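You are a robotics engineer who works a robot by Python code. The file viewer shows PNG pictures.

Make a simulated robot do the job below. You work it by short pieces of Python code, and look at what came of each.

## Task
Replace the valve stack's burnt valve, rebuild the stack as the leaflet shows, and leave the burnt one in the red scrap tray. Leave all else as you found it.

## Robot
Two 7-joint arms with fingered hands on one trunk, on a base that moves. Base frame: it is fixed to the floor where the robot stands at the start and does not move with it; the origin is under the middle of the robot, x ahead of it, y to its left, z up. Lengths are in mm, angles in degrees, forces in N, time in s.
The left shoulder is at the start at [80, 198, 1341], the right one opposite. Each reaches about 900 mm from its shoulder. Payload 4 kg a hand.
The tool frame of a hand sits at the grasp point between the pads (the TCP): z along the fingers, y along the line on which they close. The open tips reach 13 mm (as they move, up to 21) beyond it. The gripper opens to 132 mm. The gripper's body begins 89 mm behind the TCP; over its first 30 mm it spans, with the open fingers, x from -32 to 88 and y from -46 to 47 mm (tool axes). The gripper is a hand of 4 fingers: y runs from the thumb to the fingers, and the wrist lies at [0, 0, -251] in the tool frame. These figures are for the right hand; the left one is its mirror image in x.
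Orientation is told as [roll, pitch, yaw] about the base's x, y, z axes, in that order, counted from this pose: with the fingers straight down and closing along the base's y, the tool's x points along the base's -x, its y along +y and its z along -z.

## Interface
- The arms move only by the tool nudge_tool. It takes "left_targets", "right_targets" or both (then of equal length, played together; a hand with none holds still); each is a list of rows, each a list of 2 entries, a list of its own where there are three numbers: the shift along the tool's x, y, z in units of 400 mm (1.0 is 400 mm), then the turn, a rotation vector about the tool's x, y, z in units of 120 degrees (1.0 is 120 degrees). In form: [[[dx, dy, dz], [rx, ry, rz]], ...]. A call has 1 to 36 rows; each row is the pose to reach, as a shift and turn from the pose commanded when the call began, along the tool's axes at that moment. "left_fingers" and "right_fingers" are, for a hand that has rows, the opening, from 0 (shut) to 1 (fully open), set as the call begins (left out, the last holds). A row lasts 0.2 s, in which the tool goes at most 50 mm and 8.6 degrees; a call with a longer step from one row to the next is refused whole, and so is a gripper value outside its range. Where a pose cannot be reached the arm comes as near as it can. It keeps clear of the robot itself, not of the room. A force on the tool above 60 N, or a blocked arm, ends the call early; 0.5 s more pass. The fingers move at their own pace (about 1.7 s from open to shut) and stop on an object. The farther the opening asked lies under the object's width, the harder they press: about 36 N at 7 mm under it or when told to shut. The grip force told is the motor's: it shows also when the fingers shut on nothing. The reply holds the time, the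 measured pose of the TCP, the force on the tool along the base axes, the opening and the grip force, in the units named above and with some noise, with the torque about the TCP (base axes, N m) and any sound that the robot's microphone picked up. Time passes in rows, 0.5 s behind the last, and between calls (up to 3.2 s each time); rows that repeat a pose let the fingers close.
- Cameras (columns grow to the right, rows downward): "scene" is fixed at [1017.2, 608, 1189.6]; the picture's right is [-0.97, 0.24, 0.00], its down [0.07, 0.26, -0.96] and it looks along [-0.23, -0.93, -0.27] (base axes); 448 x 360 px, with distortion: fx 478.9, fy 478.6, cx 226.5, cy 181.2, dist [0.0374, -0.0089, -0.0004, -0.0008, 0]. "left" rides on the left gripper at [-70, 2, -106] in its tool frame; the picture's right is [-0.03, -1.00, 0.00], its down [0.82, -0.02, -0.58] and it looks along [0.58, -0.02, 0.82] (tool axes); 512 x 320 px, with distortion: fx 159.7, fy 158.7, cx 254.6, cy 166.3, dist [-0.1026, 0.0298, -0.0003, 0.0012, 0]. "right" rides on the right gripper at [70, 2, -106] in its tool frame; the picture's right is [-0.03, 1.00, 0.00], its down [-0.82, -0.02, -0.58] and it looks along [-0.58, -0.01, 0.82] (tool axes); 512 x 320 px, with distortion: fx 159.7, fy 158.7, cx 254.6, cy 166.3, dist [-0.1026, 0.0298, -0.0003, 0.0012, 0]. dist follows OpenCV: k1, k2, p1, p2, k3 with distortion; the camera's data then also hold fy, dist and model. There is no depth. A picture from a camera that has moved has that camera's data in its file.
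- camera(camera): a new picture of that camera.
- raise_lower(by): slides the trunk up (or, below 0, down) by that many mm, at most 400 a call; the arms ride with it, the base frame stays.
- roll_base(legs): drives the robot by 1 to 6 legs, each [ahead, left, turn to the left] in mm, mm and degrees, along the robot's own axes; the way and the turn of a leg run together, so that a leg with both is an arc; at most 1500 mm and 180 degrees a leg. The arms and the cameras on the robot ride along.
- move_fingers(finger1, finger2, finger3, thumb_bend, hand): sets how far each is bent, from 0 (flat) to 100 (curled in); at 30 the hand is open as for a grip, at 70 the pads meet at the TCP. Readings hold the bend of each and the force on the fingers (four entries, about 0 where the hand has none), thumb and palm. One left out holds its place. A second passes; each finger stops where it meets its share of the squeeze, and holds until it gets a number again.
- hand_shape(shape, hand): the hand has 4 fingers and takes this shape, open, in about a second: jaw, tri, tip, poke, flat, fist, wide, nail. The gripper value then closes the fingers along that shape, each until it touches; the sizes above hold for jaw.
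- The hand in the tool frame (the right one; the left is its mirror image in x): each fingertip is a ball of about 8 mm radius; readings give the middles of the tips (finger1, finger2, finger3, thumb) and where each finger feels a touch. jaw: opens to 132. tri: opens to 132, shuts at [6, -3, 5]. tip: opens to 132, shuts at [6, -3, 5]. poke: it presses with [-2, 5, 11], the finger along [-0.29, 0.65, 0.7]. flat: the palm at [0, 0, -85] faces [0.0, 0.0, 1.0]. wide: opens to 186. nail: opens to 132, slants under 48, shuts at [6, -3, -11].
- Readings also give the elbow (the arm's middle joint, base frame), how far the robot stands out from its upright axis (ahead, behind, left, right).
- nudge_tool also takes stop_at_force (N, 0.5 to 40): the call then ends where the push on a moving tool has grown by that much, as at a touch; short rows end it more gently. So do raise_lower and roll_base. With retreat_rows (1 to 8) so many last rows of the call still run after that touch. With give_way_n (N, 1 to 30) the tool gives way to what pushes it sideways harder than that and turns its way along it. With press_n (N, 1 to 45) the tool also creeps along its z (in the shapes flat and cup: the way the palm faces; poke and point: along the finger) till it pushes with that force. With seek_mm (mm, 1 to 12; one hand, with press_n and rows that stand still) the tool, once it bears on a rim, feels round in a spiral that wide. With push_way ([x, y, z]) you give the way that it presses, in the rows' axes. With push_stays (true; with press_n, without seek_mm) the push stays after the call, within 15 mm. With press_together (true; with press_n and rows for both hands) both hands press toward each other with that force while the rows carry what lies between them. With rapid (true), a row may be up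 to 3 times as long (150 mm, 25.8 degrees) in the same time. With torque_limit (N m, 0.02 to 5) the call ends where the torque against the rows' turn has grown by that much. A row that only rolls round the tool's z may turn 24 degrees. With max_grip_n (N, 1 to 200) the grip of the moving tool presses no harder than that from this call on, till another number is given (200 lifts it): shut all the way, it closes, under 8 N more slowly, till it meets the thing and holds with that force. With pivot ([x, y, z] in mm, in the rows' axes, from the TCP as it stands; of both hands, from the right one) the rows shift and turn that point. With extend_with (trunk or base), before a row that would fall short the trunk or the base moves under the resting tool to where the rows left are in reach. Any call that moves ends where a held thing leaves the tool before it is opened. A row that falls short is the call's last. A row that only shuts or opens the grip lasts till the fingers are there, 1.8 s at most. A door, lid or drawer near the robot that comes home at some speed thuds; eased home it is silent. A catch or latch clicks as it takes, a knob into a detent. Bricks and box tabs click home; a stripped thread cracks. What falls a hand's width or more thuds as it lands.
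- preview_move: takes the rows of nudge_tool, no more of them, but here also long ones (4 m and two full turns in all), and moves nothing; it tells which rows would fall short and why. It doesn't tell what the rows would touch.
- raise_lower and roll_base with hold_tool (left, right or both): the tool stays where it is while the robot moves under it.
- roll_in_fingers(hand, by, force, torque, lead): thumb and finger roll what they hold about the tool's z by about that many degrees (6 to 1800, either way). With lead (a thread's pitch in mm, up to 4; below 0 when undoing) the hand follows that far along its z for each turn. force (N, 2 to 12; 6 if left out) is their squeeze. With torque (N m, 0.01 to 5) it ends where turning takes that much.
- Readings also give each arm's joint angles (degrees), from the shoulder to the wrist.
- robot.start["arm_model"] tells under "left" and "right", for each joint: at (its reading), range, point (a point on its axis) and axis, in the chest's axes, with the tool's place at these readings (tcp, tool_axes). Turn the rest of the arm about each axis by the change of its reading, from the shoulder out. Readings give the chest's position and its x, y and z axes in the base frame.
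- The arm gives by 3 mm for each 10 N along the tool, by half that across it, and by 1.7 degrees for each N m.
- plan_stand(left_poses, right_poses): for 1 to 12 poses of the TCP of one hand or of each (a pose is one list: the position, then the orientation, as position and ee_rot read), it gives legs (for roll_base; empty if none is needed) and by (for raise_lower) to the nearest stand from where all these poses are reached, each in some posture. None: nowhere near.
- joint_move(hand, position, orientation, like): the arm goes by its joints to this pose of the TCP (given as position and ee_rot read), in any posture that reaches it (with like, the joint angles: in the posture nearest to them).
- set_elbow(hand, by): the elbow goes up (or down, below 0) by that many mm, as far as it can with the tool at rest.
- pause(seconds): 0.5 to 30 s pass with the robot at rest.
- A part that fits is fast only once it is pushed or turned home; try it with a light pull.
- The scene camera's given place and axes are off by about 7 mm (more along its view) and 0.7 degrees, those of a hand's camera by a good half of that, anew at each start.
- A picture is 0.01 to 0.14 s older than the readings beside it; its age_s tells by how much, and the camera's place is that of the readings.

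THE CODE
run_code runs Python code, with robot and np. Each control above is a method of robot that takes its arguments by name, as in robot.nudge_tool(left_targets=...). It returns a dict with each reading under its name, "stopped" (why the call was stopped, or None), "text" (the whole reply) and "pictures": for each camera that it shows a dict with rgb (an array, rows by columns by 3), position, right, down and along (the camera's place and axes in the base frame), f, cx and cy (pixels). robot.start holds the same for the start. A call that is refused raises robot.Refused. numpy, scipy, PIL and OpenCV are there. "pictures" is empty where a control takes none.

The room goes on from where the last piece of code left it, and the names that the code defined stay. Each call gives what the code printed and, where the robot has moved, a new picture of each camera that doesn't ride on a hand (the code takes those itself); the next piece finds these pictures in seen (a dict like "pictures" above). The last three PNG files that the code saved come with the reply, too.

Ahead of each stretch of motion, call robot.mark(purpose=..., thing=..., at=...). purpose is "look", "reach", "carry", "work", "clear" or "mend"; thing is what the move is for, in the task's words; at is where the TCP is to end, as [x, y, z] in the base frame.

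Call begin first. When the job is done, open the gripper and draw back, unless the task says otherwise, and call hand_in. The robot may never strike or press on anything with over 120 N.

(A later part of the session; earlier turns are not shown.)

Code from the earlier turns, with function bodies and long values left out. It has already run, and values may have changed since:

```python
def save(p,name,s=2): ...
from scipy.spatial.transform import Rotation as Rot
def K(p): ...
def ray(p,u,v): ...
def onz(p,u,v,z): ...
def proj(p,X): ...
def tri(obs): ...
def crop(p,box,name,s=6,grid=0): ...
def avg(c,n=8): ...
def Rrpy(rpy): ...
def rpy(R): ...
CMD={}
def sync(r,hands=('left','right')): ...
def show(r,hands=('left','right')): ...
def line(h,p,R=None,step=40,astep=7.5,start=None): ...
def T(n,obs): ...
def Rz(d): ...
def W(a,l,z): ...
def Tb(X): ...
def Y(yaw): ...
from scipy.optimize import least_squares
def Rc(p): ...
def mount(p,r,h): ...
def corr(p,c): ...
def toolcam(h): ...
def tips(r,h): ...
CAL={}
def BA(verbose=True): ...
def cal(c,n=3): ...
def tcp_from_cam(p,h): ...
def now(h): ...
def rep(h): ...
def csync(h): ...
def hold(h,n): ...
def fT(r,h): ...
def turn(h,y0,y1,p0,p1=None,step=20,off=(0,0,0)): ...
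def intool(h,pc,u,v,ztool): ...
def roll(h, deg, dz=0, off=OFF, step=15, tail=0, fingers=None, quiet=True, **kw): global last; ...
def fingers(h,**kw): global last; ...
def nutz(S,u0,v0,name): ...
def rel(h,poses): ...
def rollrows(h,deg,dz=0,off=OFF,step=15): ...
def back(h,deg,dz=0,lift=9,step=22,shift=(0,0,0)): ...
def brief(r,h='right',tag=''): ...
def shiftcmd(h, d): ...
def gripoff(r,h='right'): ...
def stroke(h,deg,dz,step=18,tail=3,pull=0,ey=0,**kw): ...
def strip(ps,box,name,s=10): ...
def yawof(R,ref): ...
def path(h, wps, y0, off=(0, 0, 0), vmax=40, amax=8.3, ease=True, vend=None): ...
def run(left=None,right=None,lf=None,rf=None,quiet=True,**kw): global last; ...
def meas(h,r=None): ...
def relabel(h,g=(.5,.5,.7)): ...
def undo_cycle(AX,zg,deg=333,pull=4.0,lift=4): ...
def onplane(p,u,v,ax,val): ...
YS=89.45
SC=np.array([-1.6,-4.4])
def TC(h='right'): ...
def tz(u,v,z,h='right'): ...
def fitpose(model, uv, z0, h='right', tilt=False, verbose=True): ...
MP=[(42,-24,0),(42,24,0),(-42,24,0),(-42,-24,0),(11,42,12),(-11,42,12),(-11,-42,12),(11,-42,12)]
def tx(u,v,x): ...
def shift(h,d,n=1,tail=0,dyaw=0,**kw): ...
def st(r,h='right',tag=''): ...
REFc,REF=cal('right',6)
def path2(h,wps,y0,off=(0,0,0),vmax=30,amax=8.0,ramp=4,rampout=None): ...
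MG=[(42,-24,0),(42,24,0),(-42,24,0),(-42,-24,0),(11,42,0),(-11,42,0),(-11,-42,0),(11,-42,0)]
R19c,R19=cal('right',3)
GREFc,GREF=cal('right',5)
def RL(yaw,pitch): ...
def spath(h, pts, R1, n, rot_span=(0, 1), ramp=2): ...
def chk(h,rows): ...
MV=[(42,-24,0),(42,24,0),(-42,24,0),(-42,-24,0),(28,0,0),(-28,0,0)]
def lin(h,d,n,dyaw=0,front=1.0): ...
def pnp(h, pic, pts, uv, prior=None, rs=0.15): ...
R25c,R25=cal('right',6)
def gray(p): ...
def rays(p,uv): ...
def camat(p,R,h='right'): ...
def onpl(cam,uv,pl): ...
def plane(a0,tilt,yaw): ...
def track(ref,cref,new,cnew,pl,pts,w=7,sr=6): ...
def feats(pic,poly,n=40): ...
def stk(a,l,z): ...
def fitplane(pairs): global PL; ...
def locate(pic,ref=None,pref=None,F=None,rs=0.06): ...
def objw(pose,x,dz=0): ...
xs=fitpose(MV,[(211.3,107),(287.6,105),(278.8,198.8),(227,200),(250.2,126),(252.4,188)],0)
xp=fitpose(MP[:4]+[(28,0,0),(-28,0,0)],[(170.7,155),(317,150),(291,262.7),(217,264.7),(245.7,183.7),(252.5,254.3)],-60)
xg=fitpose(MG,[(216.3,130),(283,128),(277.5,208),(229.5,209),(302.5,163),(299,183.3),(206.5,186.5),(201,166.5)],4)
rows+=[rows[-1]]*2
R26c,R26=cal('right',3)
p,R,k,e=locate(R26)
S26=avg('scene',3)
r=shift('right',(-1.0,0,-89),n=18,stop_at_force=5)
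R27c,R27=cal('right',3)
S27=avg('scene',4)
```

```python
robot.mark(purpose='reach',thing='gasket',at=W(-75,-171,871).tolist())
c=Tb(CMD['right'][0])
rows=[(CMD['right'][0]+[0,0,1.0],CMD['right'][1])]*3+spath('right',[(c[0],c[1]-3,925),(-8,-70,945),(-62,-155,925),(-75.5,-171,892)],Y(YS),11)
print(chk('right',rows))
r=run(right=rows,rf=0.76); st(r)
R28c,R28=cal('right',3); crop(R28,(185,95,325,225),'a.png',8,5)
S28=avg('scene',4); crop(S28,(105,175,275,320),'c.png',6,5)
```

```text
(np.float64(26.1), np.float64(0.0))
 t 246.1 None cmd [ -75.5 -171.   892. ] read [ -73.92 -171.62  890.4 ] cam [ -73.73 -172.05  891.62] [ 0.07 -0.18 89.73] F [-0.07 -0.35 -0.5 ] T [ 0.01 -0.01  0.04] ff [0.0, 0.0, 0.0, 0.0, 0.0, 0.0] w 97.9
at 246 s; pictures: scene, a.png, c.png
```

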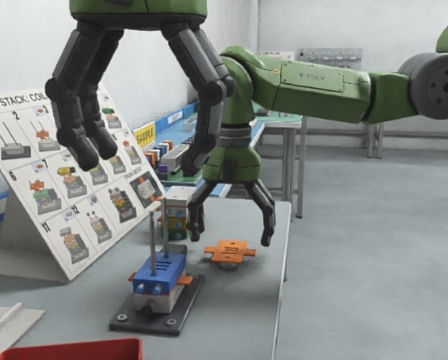

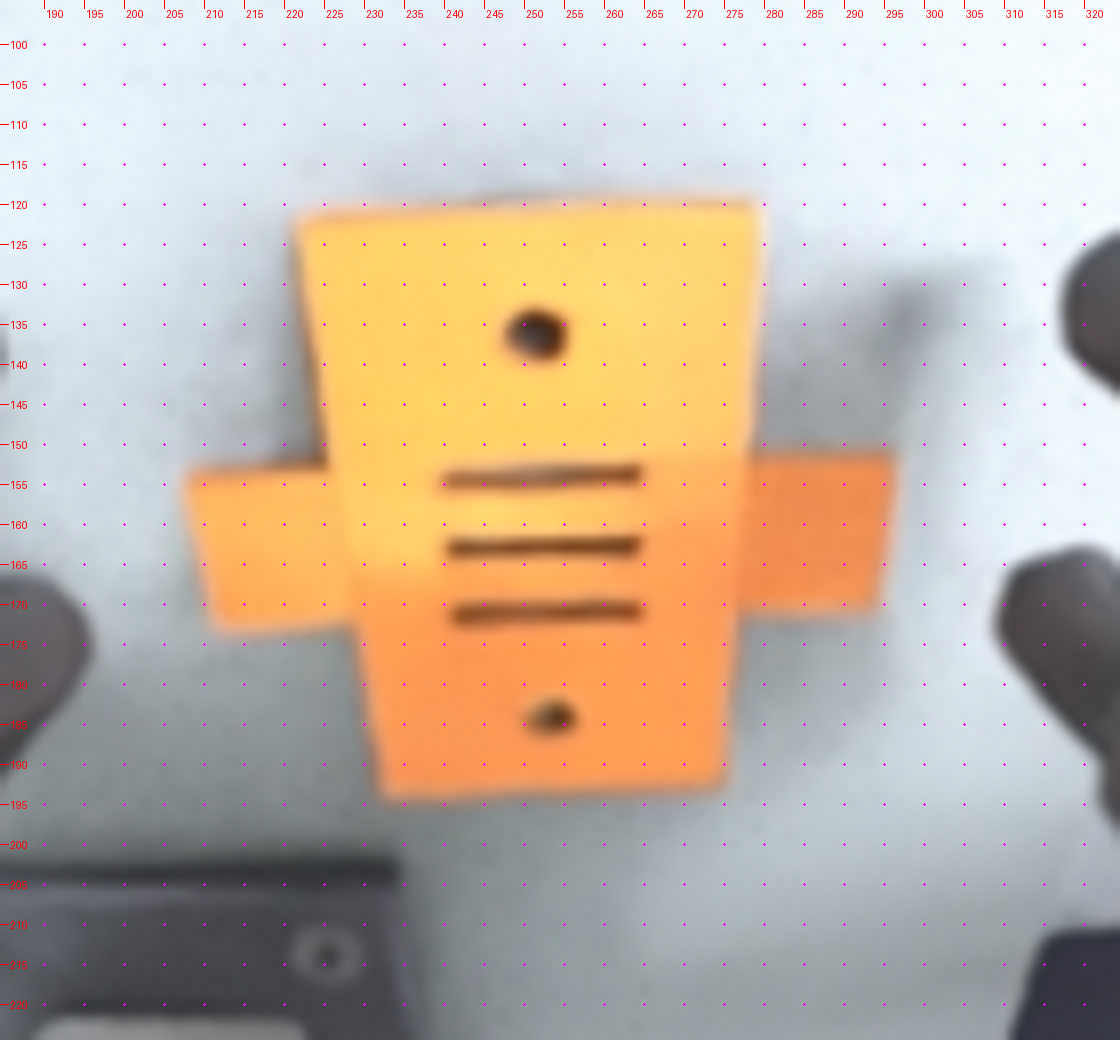

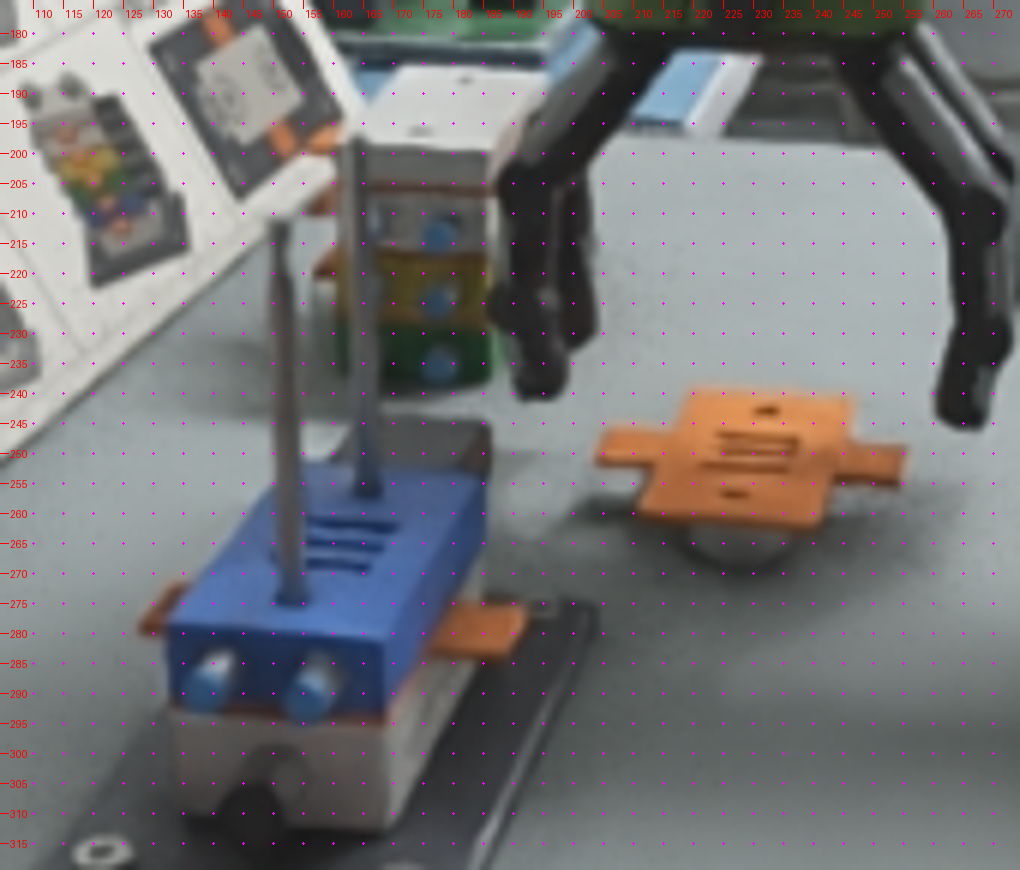

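```python
xt=fitpose(MG,[(215.5,131.3),(282.8,128.5),(277,207),(229.7,208),(301.7,164),(298.5,183.3),(206.3,186.2),(201,167)],4)
x=fitpose(MG,[(221.3,122.5),(279.7,120),(275,193.3),(232.3,194.3),(296.8,152.2),(294,171),(211.2,173.7),(207.5,154.5)],22)
d=x-xt; print(d)
rows=lin('right',(-d[1],-d[0],-d[2]+0.4),5,front=2)
r=run(right=rows,stop_at_force=4); st(r)
R29c,R29=cal('right',3); strip([R19,R29],(185,110,320,220),'a.png',5)
```

```text
pose [-19.11  -0.06   3.07  -0.27] res [ 0.  -0.1 -0.2  0.4 -0.  -0.2  0.3 -0.1  0.3 -0.2  0.1  0.4 -0.  -0.  -0.3 -0.2]
pose [-19.89   0.31  23.35  -0.03] res [-0.1 -0.2 -0.2  0.4  0.  -0.   0.1 -0.   0.1  0.1  0.3  0.   0.2 -0.6 -0.4  0.3]
[-0.78  0.38 20.28  0.24]
 t 247.5 None cmd [ -75.88 -170.22  872.12] read [ -75.9  -171.05  870.  ] cam [ -75.39 -170.5   870.39] [ 0.12 -0.24 89.79] F [ 0.66 -0.26  0.1 ] T [-0.01  0.02  0.03] ff [0.1, 0.0, 0.1, 0.0, 0.1, 0.0] w 97.9
at 248 s; pictures: scene, a.png
```

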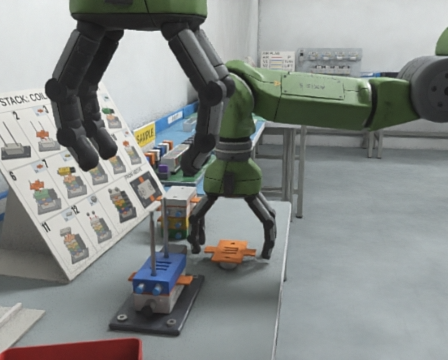

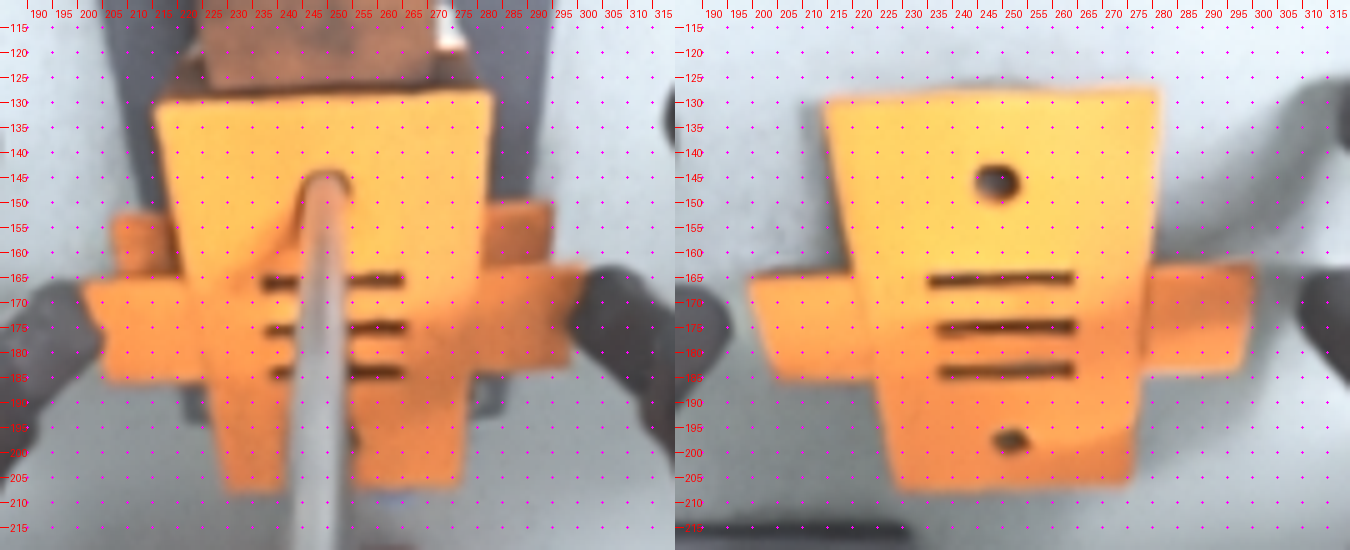

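```python
r=fingers('right',finger2=58,finger3=58,finger1=66,thumb_bend=66); st(r); print(r['right_fingertips'],r.get('right_touch'))
R30c,R30=cal('right',3); crop(R30,(185,110,320,220),'a.png',8,5)
```

```text
t 248.8 None cmd [ -75.88 -170.22  872.12] read [ -75.86 -171.15  870.2 ] cam [ -75.5  -170.48  870.7 ] [ 0.06 -0.25 89.79] F [-0.08 -0.21 -0.11] T [-0.01  0.05 -0.03] ff [0.3, 2.6, 2.5, 0.0, 0.3, 0.1] w 11.2
[[17.9, 22.9, 6.9], [-18.3, 34.9, 6.6], [-19.1, -36.6, 6.0], [19.2, -2.3, 1.2]] [[13.6, 18.1, 7.3], [-18.5, 40.9, -17.3], [-19.7, -43.3, -16.8], None]
at 249 s; pictures: scene, a.png
```

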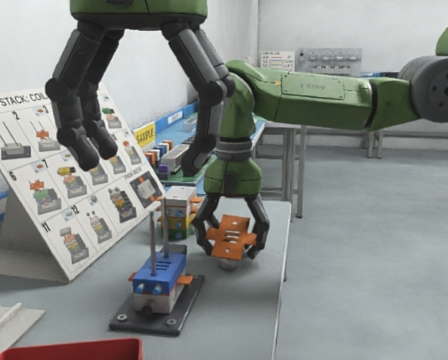

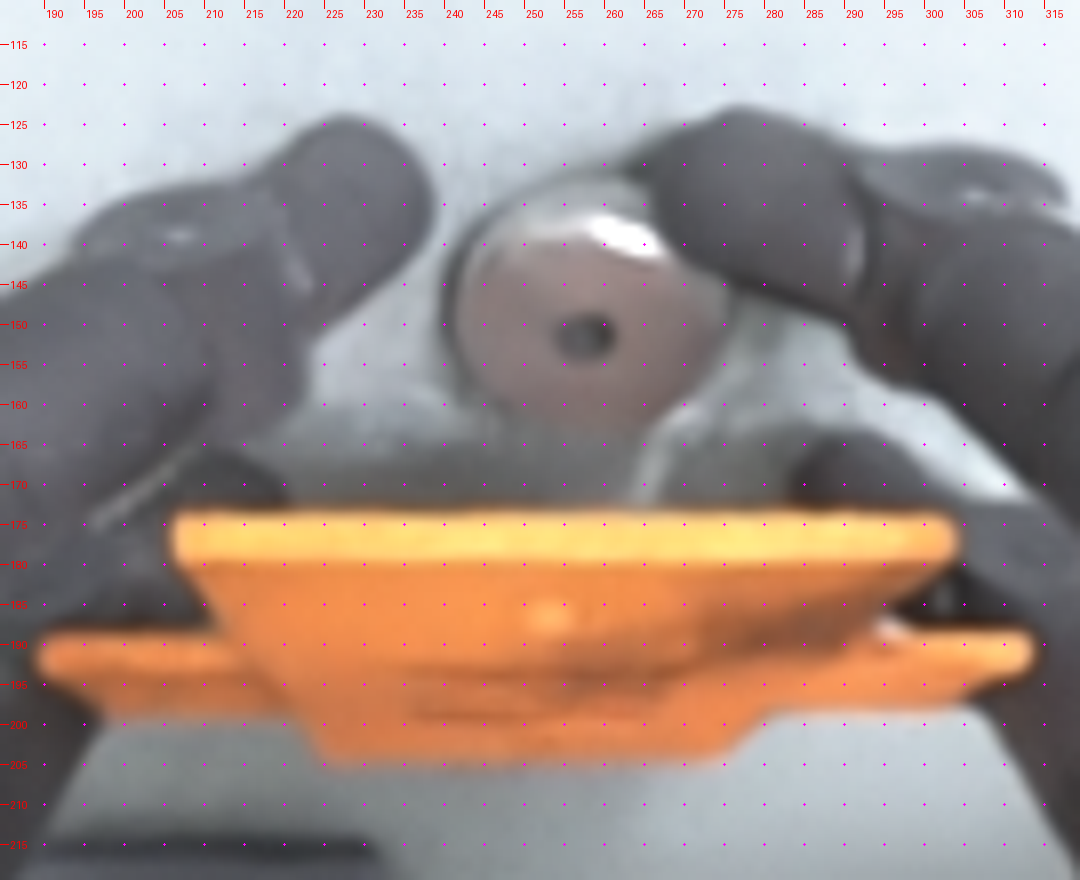

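```python
r=robot.pause(seconds=0.5); last=r; st(r); print(r['right_fingertips'],r.get('right_touch'),r['right_bend'])
R31c,R31=cal('right',3); crop(R31,(165,100,345,240),'a.png',6,5)
S31=avg('scene',8); crop(S31,(188,190,278,280),'c.png',12,5)
```

```text
t 249.7 None cmd [ -75.88 -170.22  872.12] read [ -75.86 -171.15  870.3 ] cam [ -75.35 -170.53  870.7 ] [ 0.05 -0.25 89.79] F [-0.47 -0.05 -0.03] T [-0.05 -0.01 -0.01] ff [0.2, 6.4, 6.3, 0.0, 0.0, 0.0] w 19.5
[[17.9, 19.6, 5.4], [-17.3, 33.7, 4.9], [-18.2, -34.3, 4.6], [18.8, -14.9, 6.9]] [None, [-19.6, 41.8, -17.8], [-20.1, -42.1, -17.5], None] [63.0, 54.0, 54.0, 66.0]
at 250 s; pictures: scene, a.png, c.png
```

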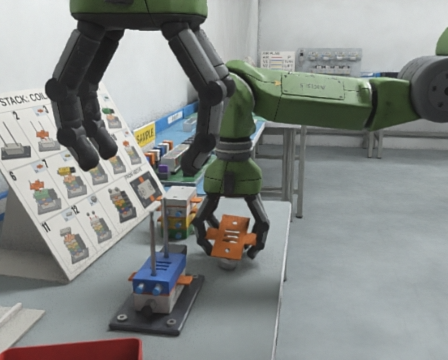

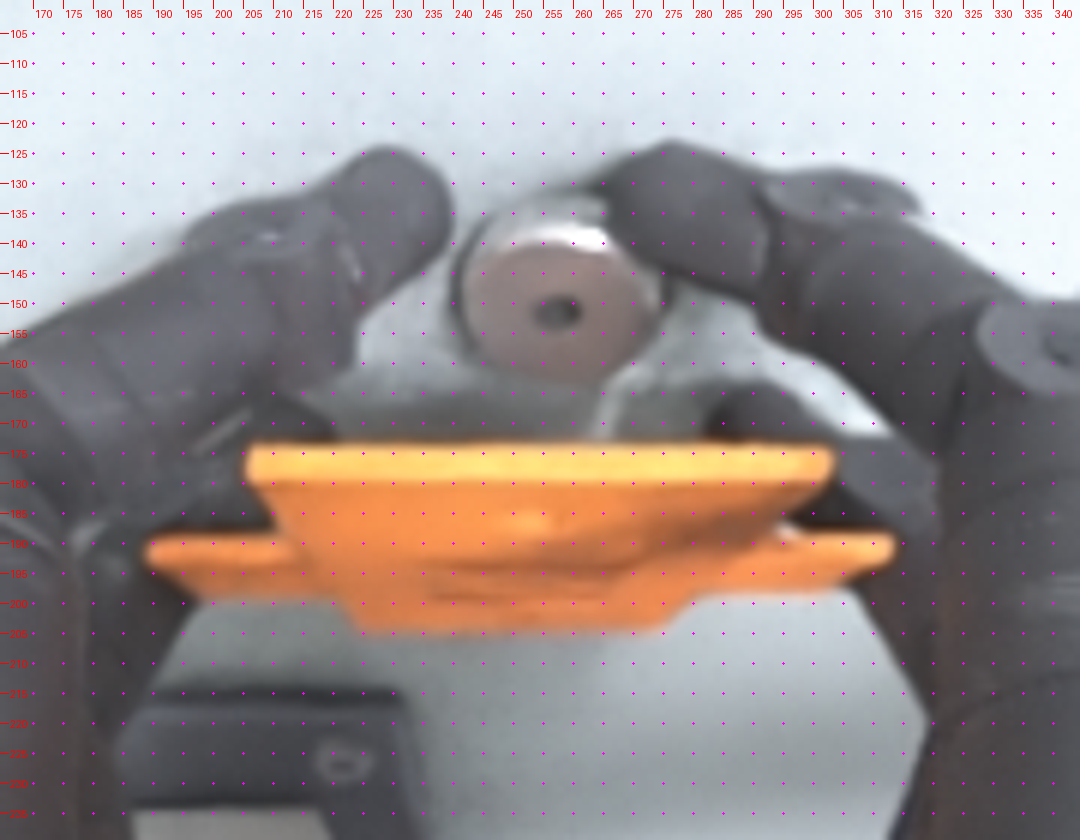

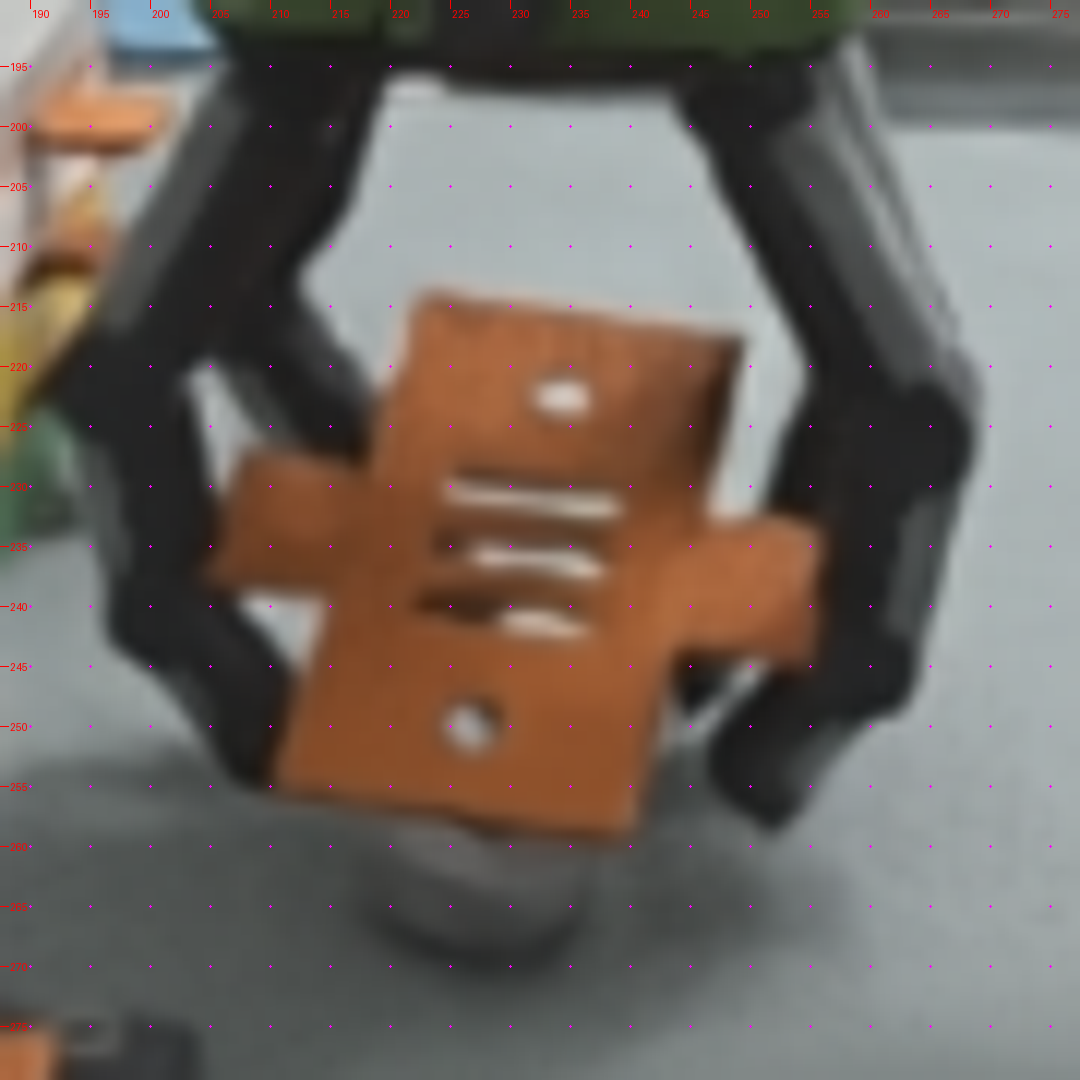

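```python
S31c=corr(S31,CAL['scene']); R31c=corr(R31,CAL['right'])
Mg=np.array([(24,-42,0),(-24,-42,0),(-24,42,0),(24,42,0),(0,-28,0),(0,28,0)],float)
us=np.array([(222,213.5),(249.8,217.3),(240.3,258.5),(210,254.5),(234.3,222.5),(226.8,250)])
ur=np.array([(205.5,179.5),(304,179),(275.5,205),(224,205)])
def f(x):
    R=Rot.from_rotvec(np.radians(x[3:])).as_matrix(); X=np.array([W(*q) for q in Mg@R.T+x[:3]])
    return np.concatenate([(proj(S31c,X)-us).ravel(),(proj(R31c,X[:4])-ur).ravel()])
s=least_squares(f,[-75,-152,888,-30,0,0]); print(s.x,s.fun.round(1))
R=Rot.from_rotvec(np.radians(s.x[3:])).as_matrix(); print(Mg@R.T+s.x[:3])
print('nut2',Tb(onz(R31c,257.5,151.5,865.3)))
print('nut1 from scene',Tb(onz(S31c,227.7,257,865.3)),Tb(onz(S31c,227.7,270.5,850)))
```

```text
[ -75.72 -152.22  893.09  -31.99   -1.42   -4.85] [ 0.2 -0.   0.3 -0.4 -0.2  0.3  0.4  0.1  0.  -0.8  0.3 -0.6  0.3 -0.2 -0.5  0.1 -1.3 -0.2  1.2  0.3]
[[ -55.46 -189.46  916.39]
 [-103.28 -185.93  914.16]
 [ -95.98 -114.97  869.8 ]
 [ -48.16 -118.5   872.03]
 [ -78.15 -175.87  907.88]
 [ -73.28 -128.56  878.31]]
nut2 [ -80.94 -173.97  865.3 ]
nut1 from scene [ -74.32 -128.36  865.3 ] [ -76.89 -111.77  850.  ]
at 250 s; pictures: none, as the robot has not moved
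```

```python
robot.mark(purpose='mend',thing='gasket',at=CMD['right'][0].tolist())
r=fingers('right',finger1=39,thumb_bend=39); print(r['right_fingertips'],r.get('right_touch'),r['right_bend'],r['right_finger forces'])
r=fingers('right',finger2=49,finger3=49); print(r['right_fingertips'],r.get('right_touch'),r['right_bend'],r['right_finger forces'],r['stopped'])
R32c,R32=cal('right',2); crop(R32,(165,100,345,240),'a.png',5,5)
S32=avg('scene',4); crop(S32,(188,190,278,280),'c.png',10,5)
```

```text
[[17.4, 54.7, 7.0], [-17.3, 33.7, 4.9], [-18.2, -34.3, 4.6], [19.7, -59.5, 5.1]] [None, [-18.6, 42.1, -18.4], [-20.0, -42.4, -17.6], None] [42.0, 54.0, 54.0, 41.0] [0.0, 6.4, 6.3, 0.0, 0.0, 0.0]
[[18.8, 58.9, 5.7], [-18.8, 43.9, 5.5], [-18.6, -45.2, 5.4], [19.3, -60.1, 5.1]] None [39.0, 48.0, 48.0, 40.0] [0.0, 0.0, 0.1, 0.0, 0.0, 0.1] None
at 252 s; pictures: scene, a.png, c.png
```

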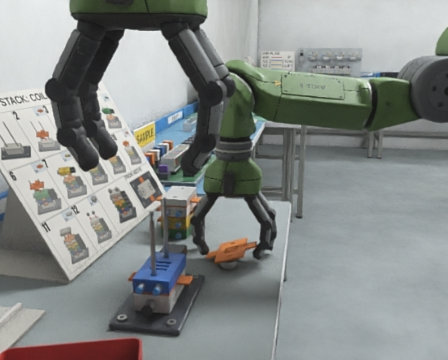

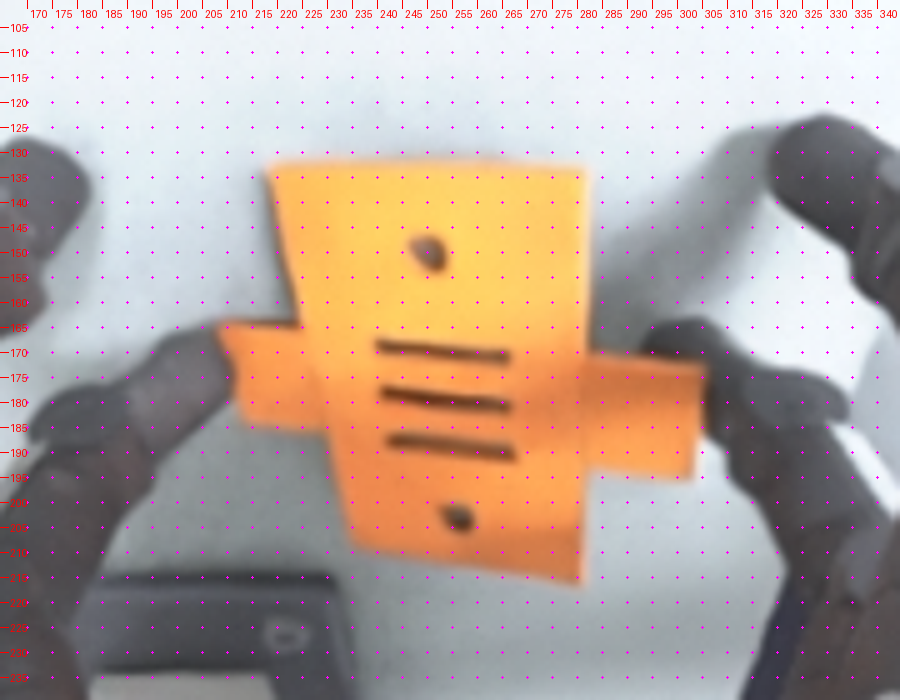

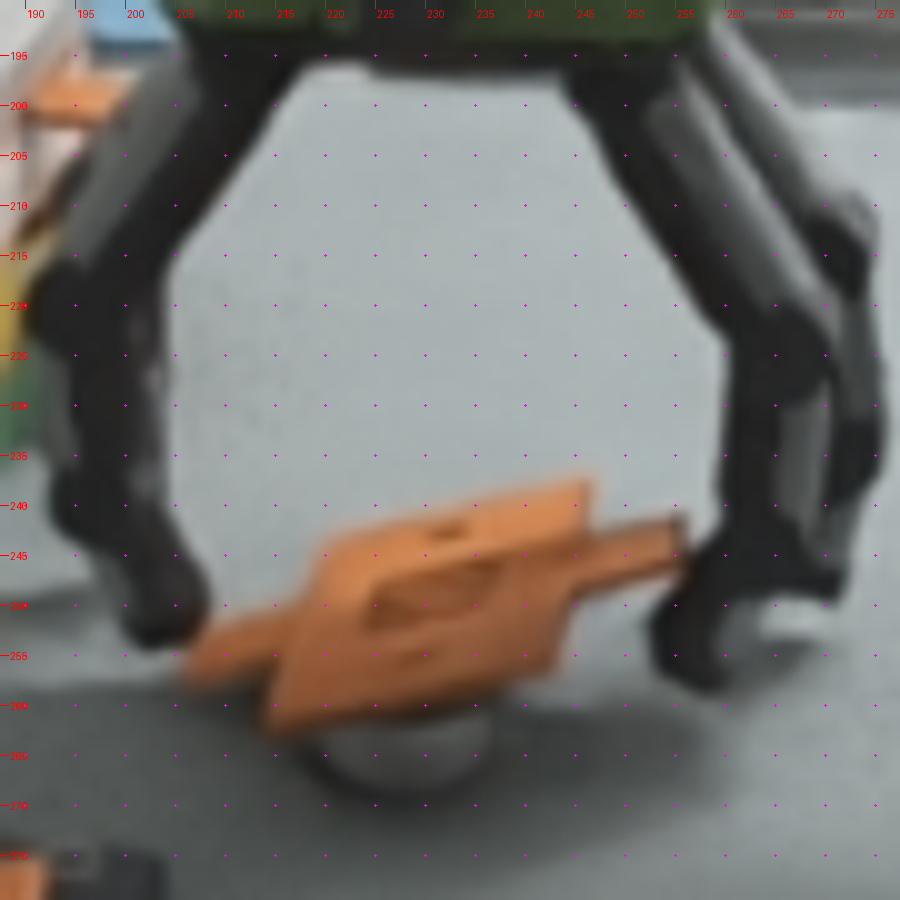

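```python
r=fingers('right',finger2=39,finger3=39); print(r['right_fingertips'],r.get('right_touch'),r['right_bend'],r['right_finger forces'],r['stopped'])
R33c,R33=cal('right',3); crop(R33,(185,110,325,225),'a.png',8,5)
S33=avg('scene',4); crop(S33,(188,190,278,280),'c.png',10,5)
```

```text
[[18.8, 58.9, 5.7], [-18.1, 58.6, 4.6], [-18.0, -58.8, 4.5], [18.6, -59.0, 5.5]] None [39.0, 39.0, 39.0, 40.0] [0.0, 0.0, 0.0, 0.1, 0.1, 0.0] None
at 253 s; pictures: scene, a.png, c.png
```

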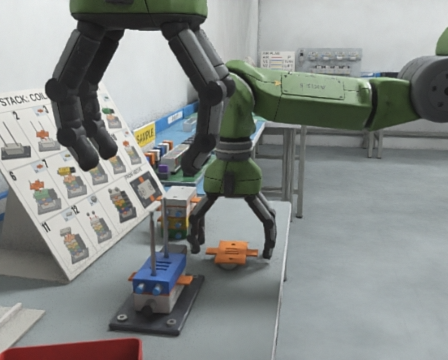

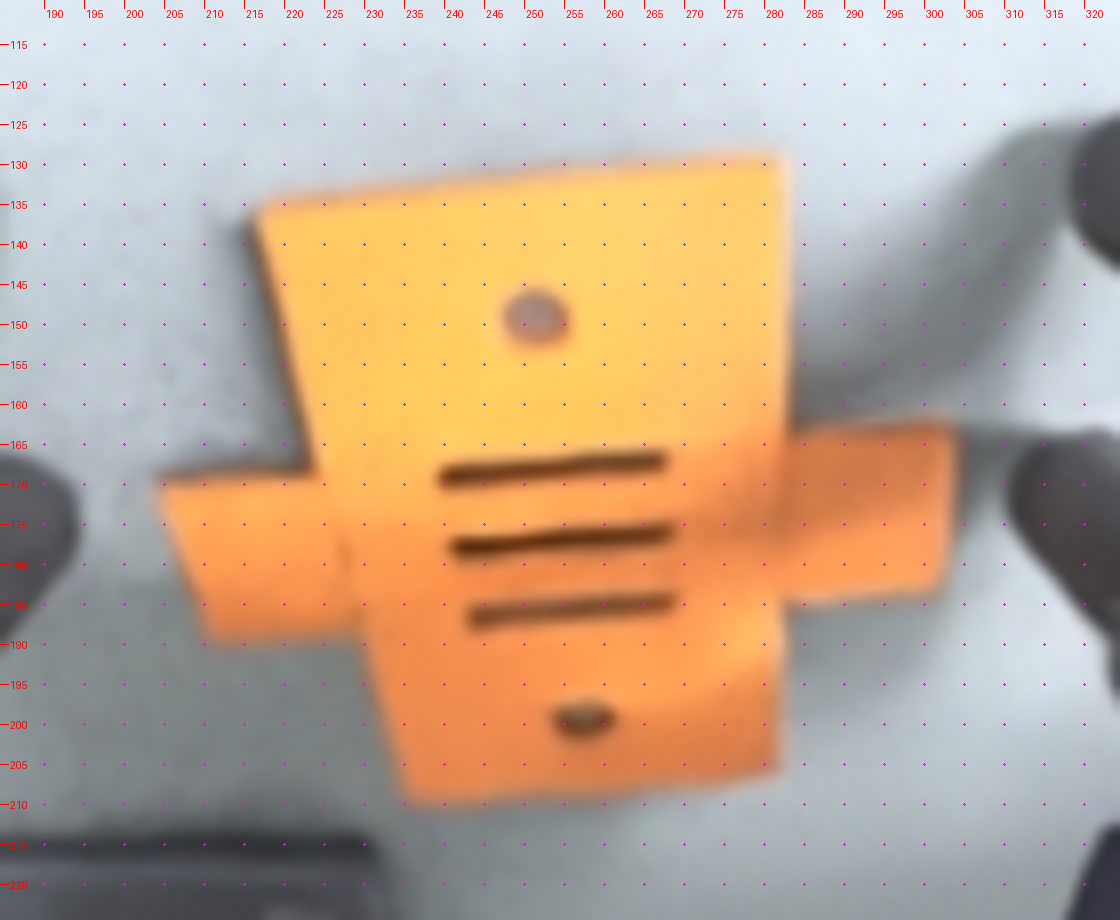

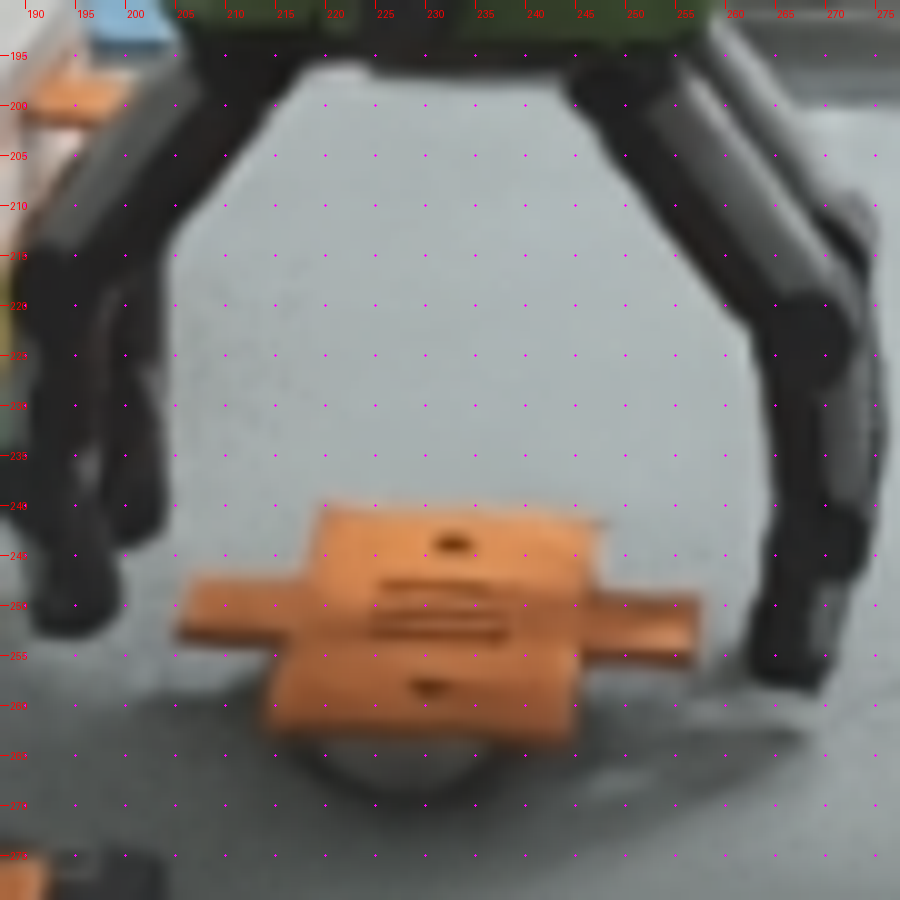

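```python
x=fitpose(MG,[(216,136),(283.3,129.7),(282,206.3),(235.5,210.5),(304.5,163.3),(302.3,183.5),(210.5,190),(204,170.3)],4)
x6=fitpose(MG,[(216,136),(283.3,129.7),(282,206.3),(235.5,210.5),(304.5,163.3),(302.3,183.5),(210.5,190),(204,170.3)],4,tilt=True)
p,R=CMD['right']; R2=R@Rz(x[3]); cen=p+R@x[:3]; p2=cen-R2@np.array([-18.3,0,3.7])
print(Tb(p2)-Tb(p))
r=run(right=[((p+p2)/2,R@Rz(x[3]/2)),(p2,R2)]); st(r)
R34c,R34=cal('right',3); strip([R19,R34],(185,110,320,220),'a.png',5); crop(R34,(185,110,325,225),'b.png',8,5)
```

```text
pose [-20.77   2.59   2.55  -3.64] res [ 0.4 -0.5 -0.5 -0.1 -0.   0.9 -0.2 -0.4  0.1 -0.   0.  -0.2  0.1 -0.3  0.   0.7]
pose [-20.63   2.61   2.36  -3.59   0.17   0.54] res [ 0.2 -0.3 -0.2  0.  -0.1  0.6 -0.2 -0.6  0.2  0.   0.1 -0.3  0.1 -0.3 -0.1  0.9]
[-1.4   2.52  1.15]
 t 253.6 None cmd [ -77.28 -167.7   873.26] read [ -75.44 -166.51  873.8 ] cam [ -76.58 -166.38  871.79] [ 0.16 -0.08 93.43] F [ 0.67 -0.04 -0.3 ] T [-0.02  0.    0.01] ff [0.1, 0.1, 0.0, 0.0, 0.1, 0.1] w 102.2
at 254 s; pictures: scene, a.png, b.png
```

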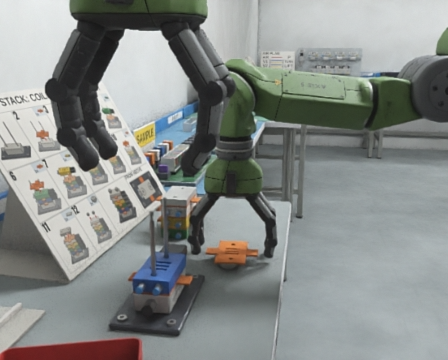

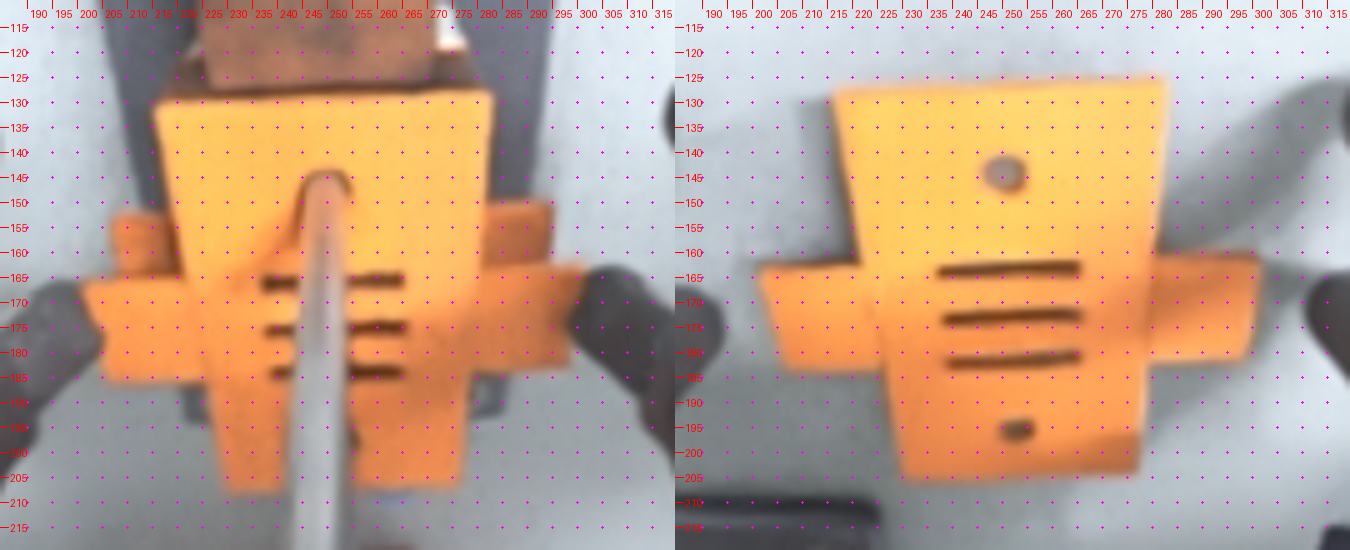

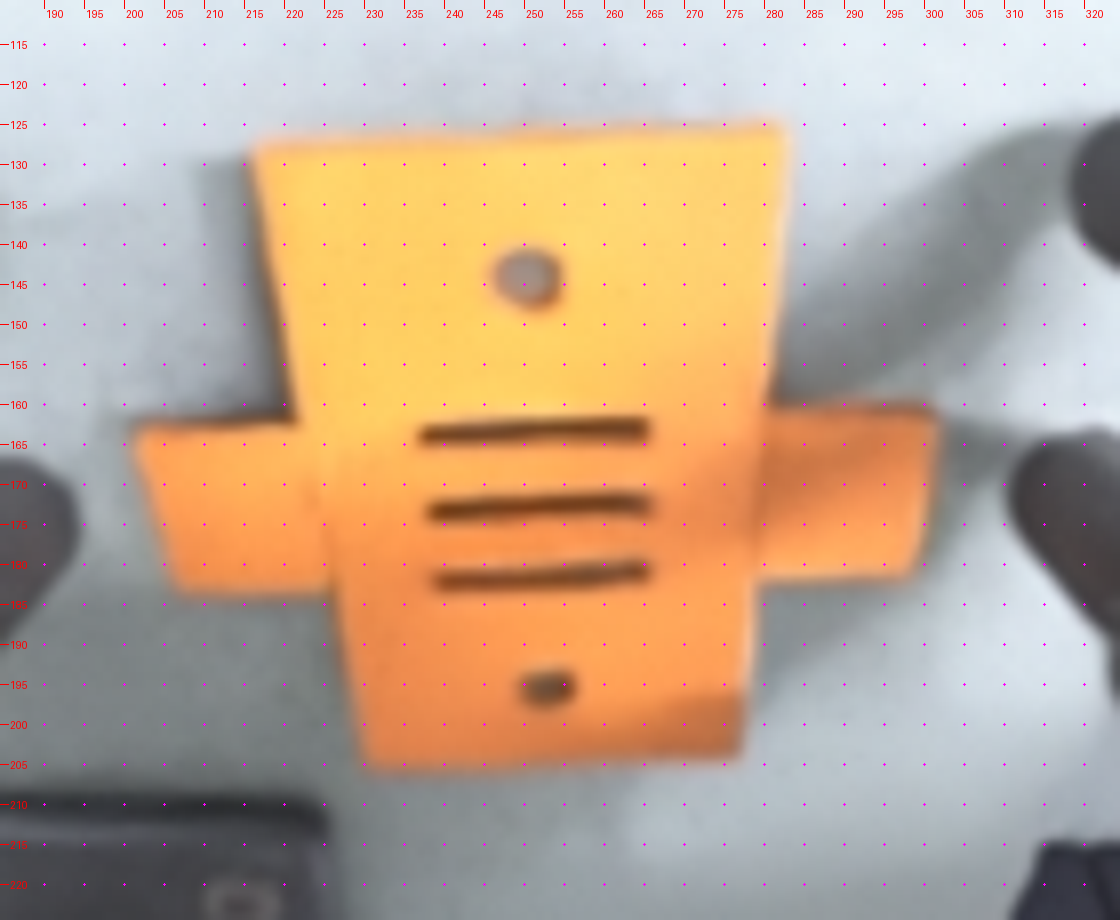

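```python
x=fitpose(MG,[(215.7,128.8),(283,126),(277.2,204.3),(230,206),(302.2,161.3),(298.8,181.5),(206.3,183.8),(200.8,164)],4)
if x[2]<3.0:
    r=shift('right',(0,0,3.7-x[2]),n=1); st(r)
r=fingers('right',finger2=51,finger3=51); st(r); print(r['right_fingertips'],r.get('right_touch'))
R35c,R35=cal('right',3); crop(R35,(185,110,325,225),'b.png',8,5)
S35=avg('scene',4); crop(S35,(188,190,278,280),'c.png',8,5)
```

```text
pose [-17.42   0.15   4.31  -0.22] res [ 0.1 -0.5 -0.2 -0.  -0.1  0.5  0.1 -0.1 -0.1 -0.  -0.1 -0.1  0.1  0.1  0.1  0.3]
 t 254.4 None cmd [ -77.28 -167.7   873.26] read [ -75.44 -166.51  873.6 ] cam [ -76.59 -166.35  871.7 ] [ 0.2  -0.09 93.39] F [ 0.19 -0.11 -0.1 ] T [-0.01 -0.01  0.02] ff [0.0, 6.7, 6.6, 0.1, 0.0, 0.1] w 102.4
[[18.8, 58.9, 5.7], [-17.8, 47.6, 5.2], [-18.6, -47.2, 6.2], [18.6, -59.0, 5.5]] [None, [-17.6, 41.7, 6.0], [-17.1, -42.3, 6.2], None]
at 254 s; pictures: scene, b.png, c.png
```

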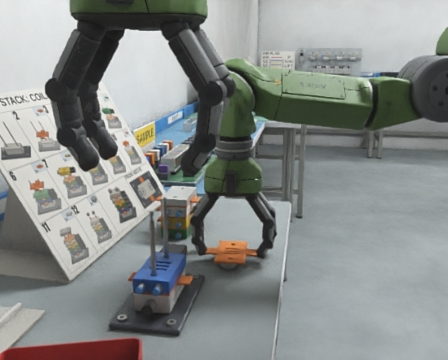

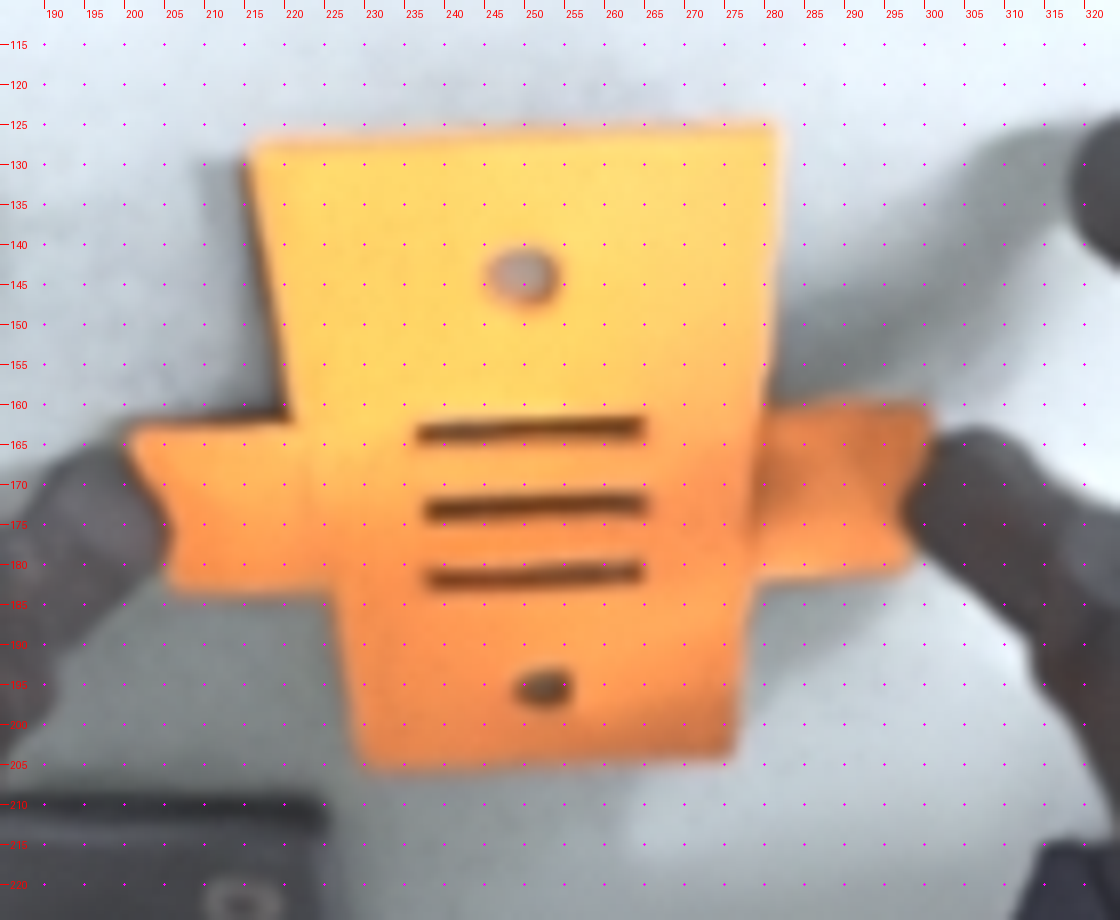

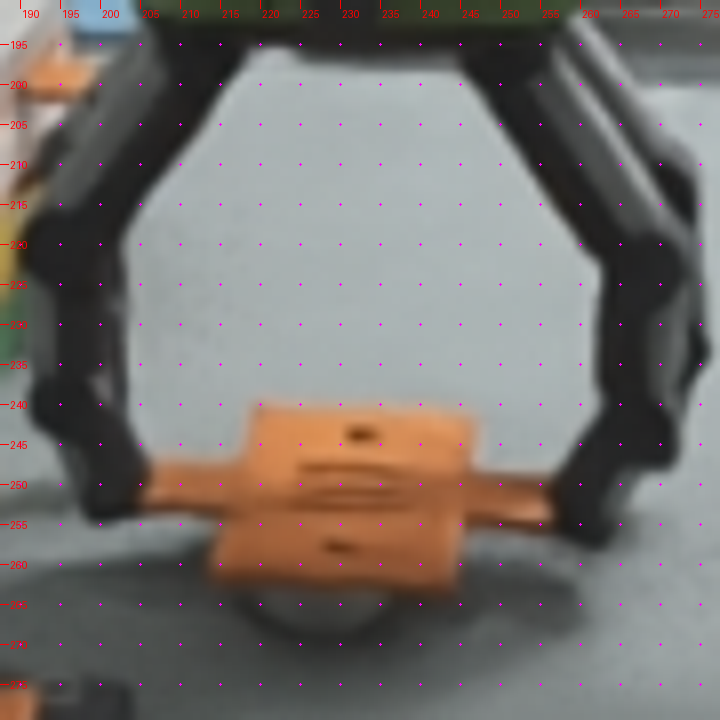

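```python
robot.mark(purpose='carry',thing='gasket',at=W(-2,-21.2,911.5).tolist())
c=Tb(CMD['right'][0])
rows=spath('right',[(c[0],c[1],900),(-60,-140,1000),(-12,-45,1030),(-2.5,-21.2,1022),(-2.5,-21.2,1006)],Y(YS+0.1),14,ramp=2)
print(chk('right',rows)); print(np.array([Tb(p) for p,R in rows]).round())
r=run(right=rows); st(r)
R36c,R36=cal('right',5); crop(R36,(185,110,325,225),'b.png',8,5)
S36=avg('scene',6); crop(S36,(110,165,200,235),'c.png',12,5)
P36=locate(R36); print(Tb(P36[0]),rpy(P36[1]),P36[2:])
```

```text
(np.float64(24.1), np.float64(0.3))
[[ -77. -168.  881.]
 [ -77. -168.  897.]
 [ -76. -166.  921.]
 [ -74. -162.  945.]
 [ -70. -156.  968.]
 [ -64. -147.  990.]
 [ -56. -132. 1006.]
 [ -45. -113. 1016.]
 [ -34.  -92. 1023.]
 [ -24.  -71. 1028.]
 [ -14.  -49. 1030.]
 [  -5.  -27. 1027.]
 [  -3.  -21. 1014.]
 [  -3.  -21. 1006.]]
 t 257.6 None cmd [  -2.5  -21.2 1006. ] read [  -0.72  -21.6  1003.9 ] cam [  -1.81  -21.42 1003.74] [ 0.31  0.04 90.23] F [ 0.81 -0.63 -0.1 ] T [ 0.   -0.03 -0.02] ff [0.0, 6.9, 7.0, 0.0, 0.0, 0.1] w 102.4
[  -2.28  -21.81 1003.59] [ 0.35 -0.   67.07] (36, 0.13225849519084235)
at 258 s; pictures: scene, b.png, c.png
```

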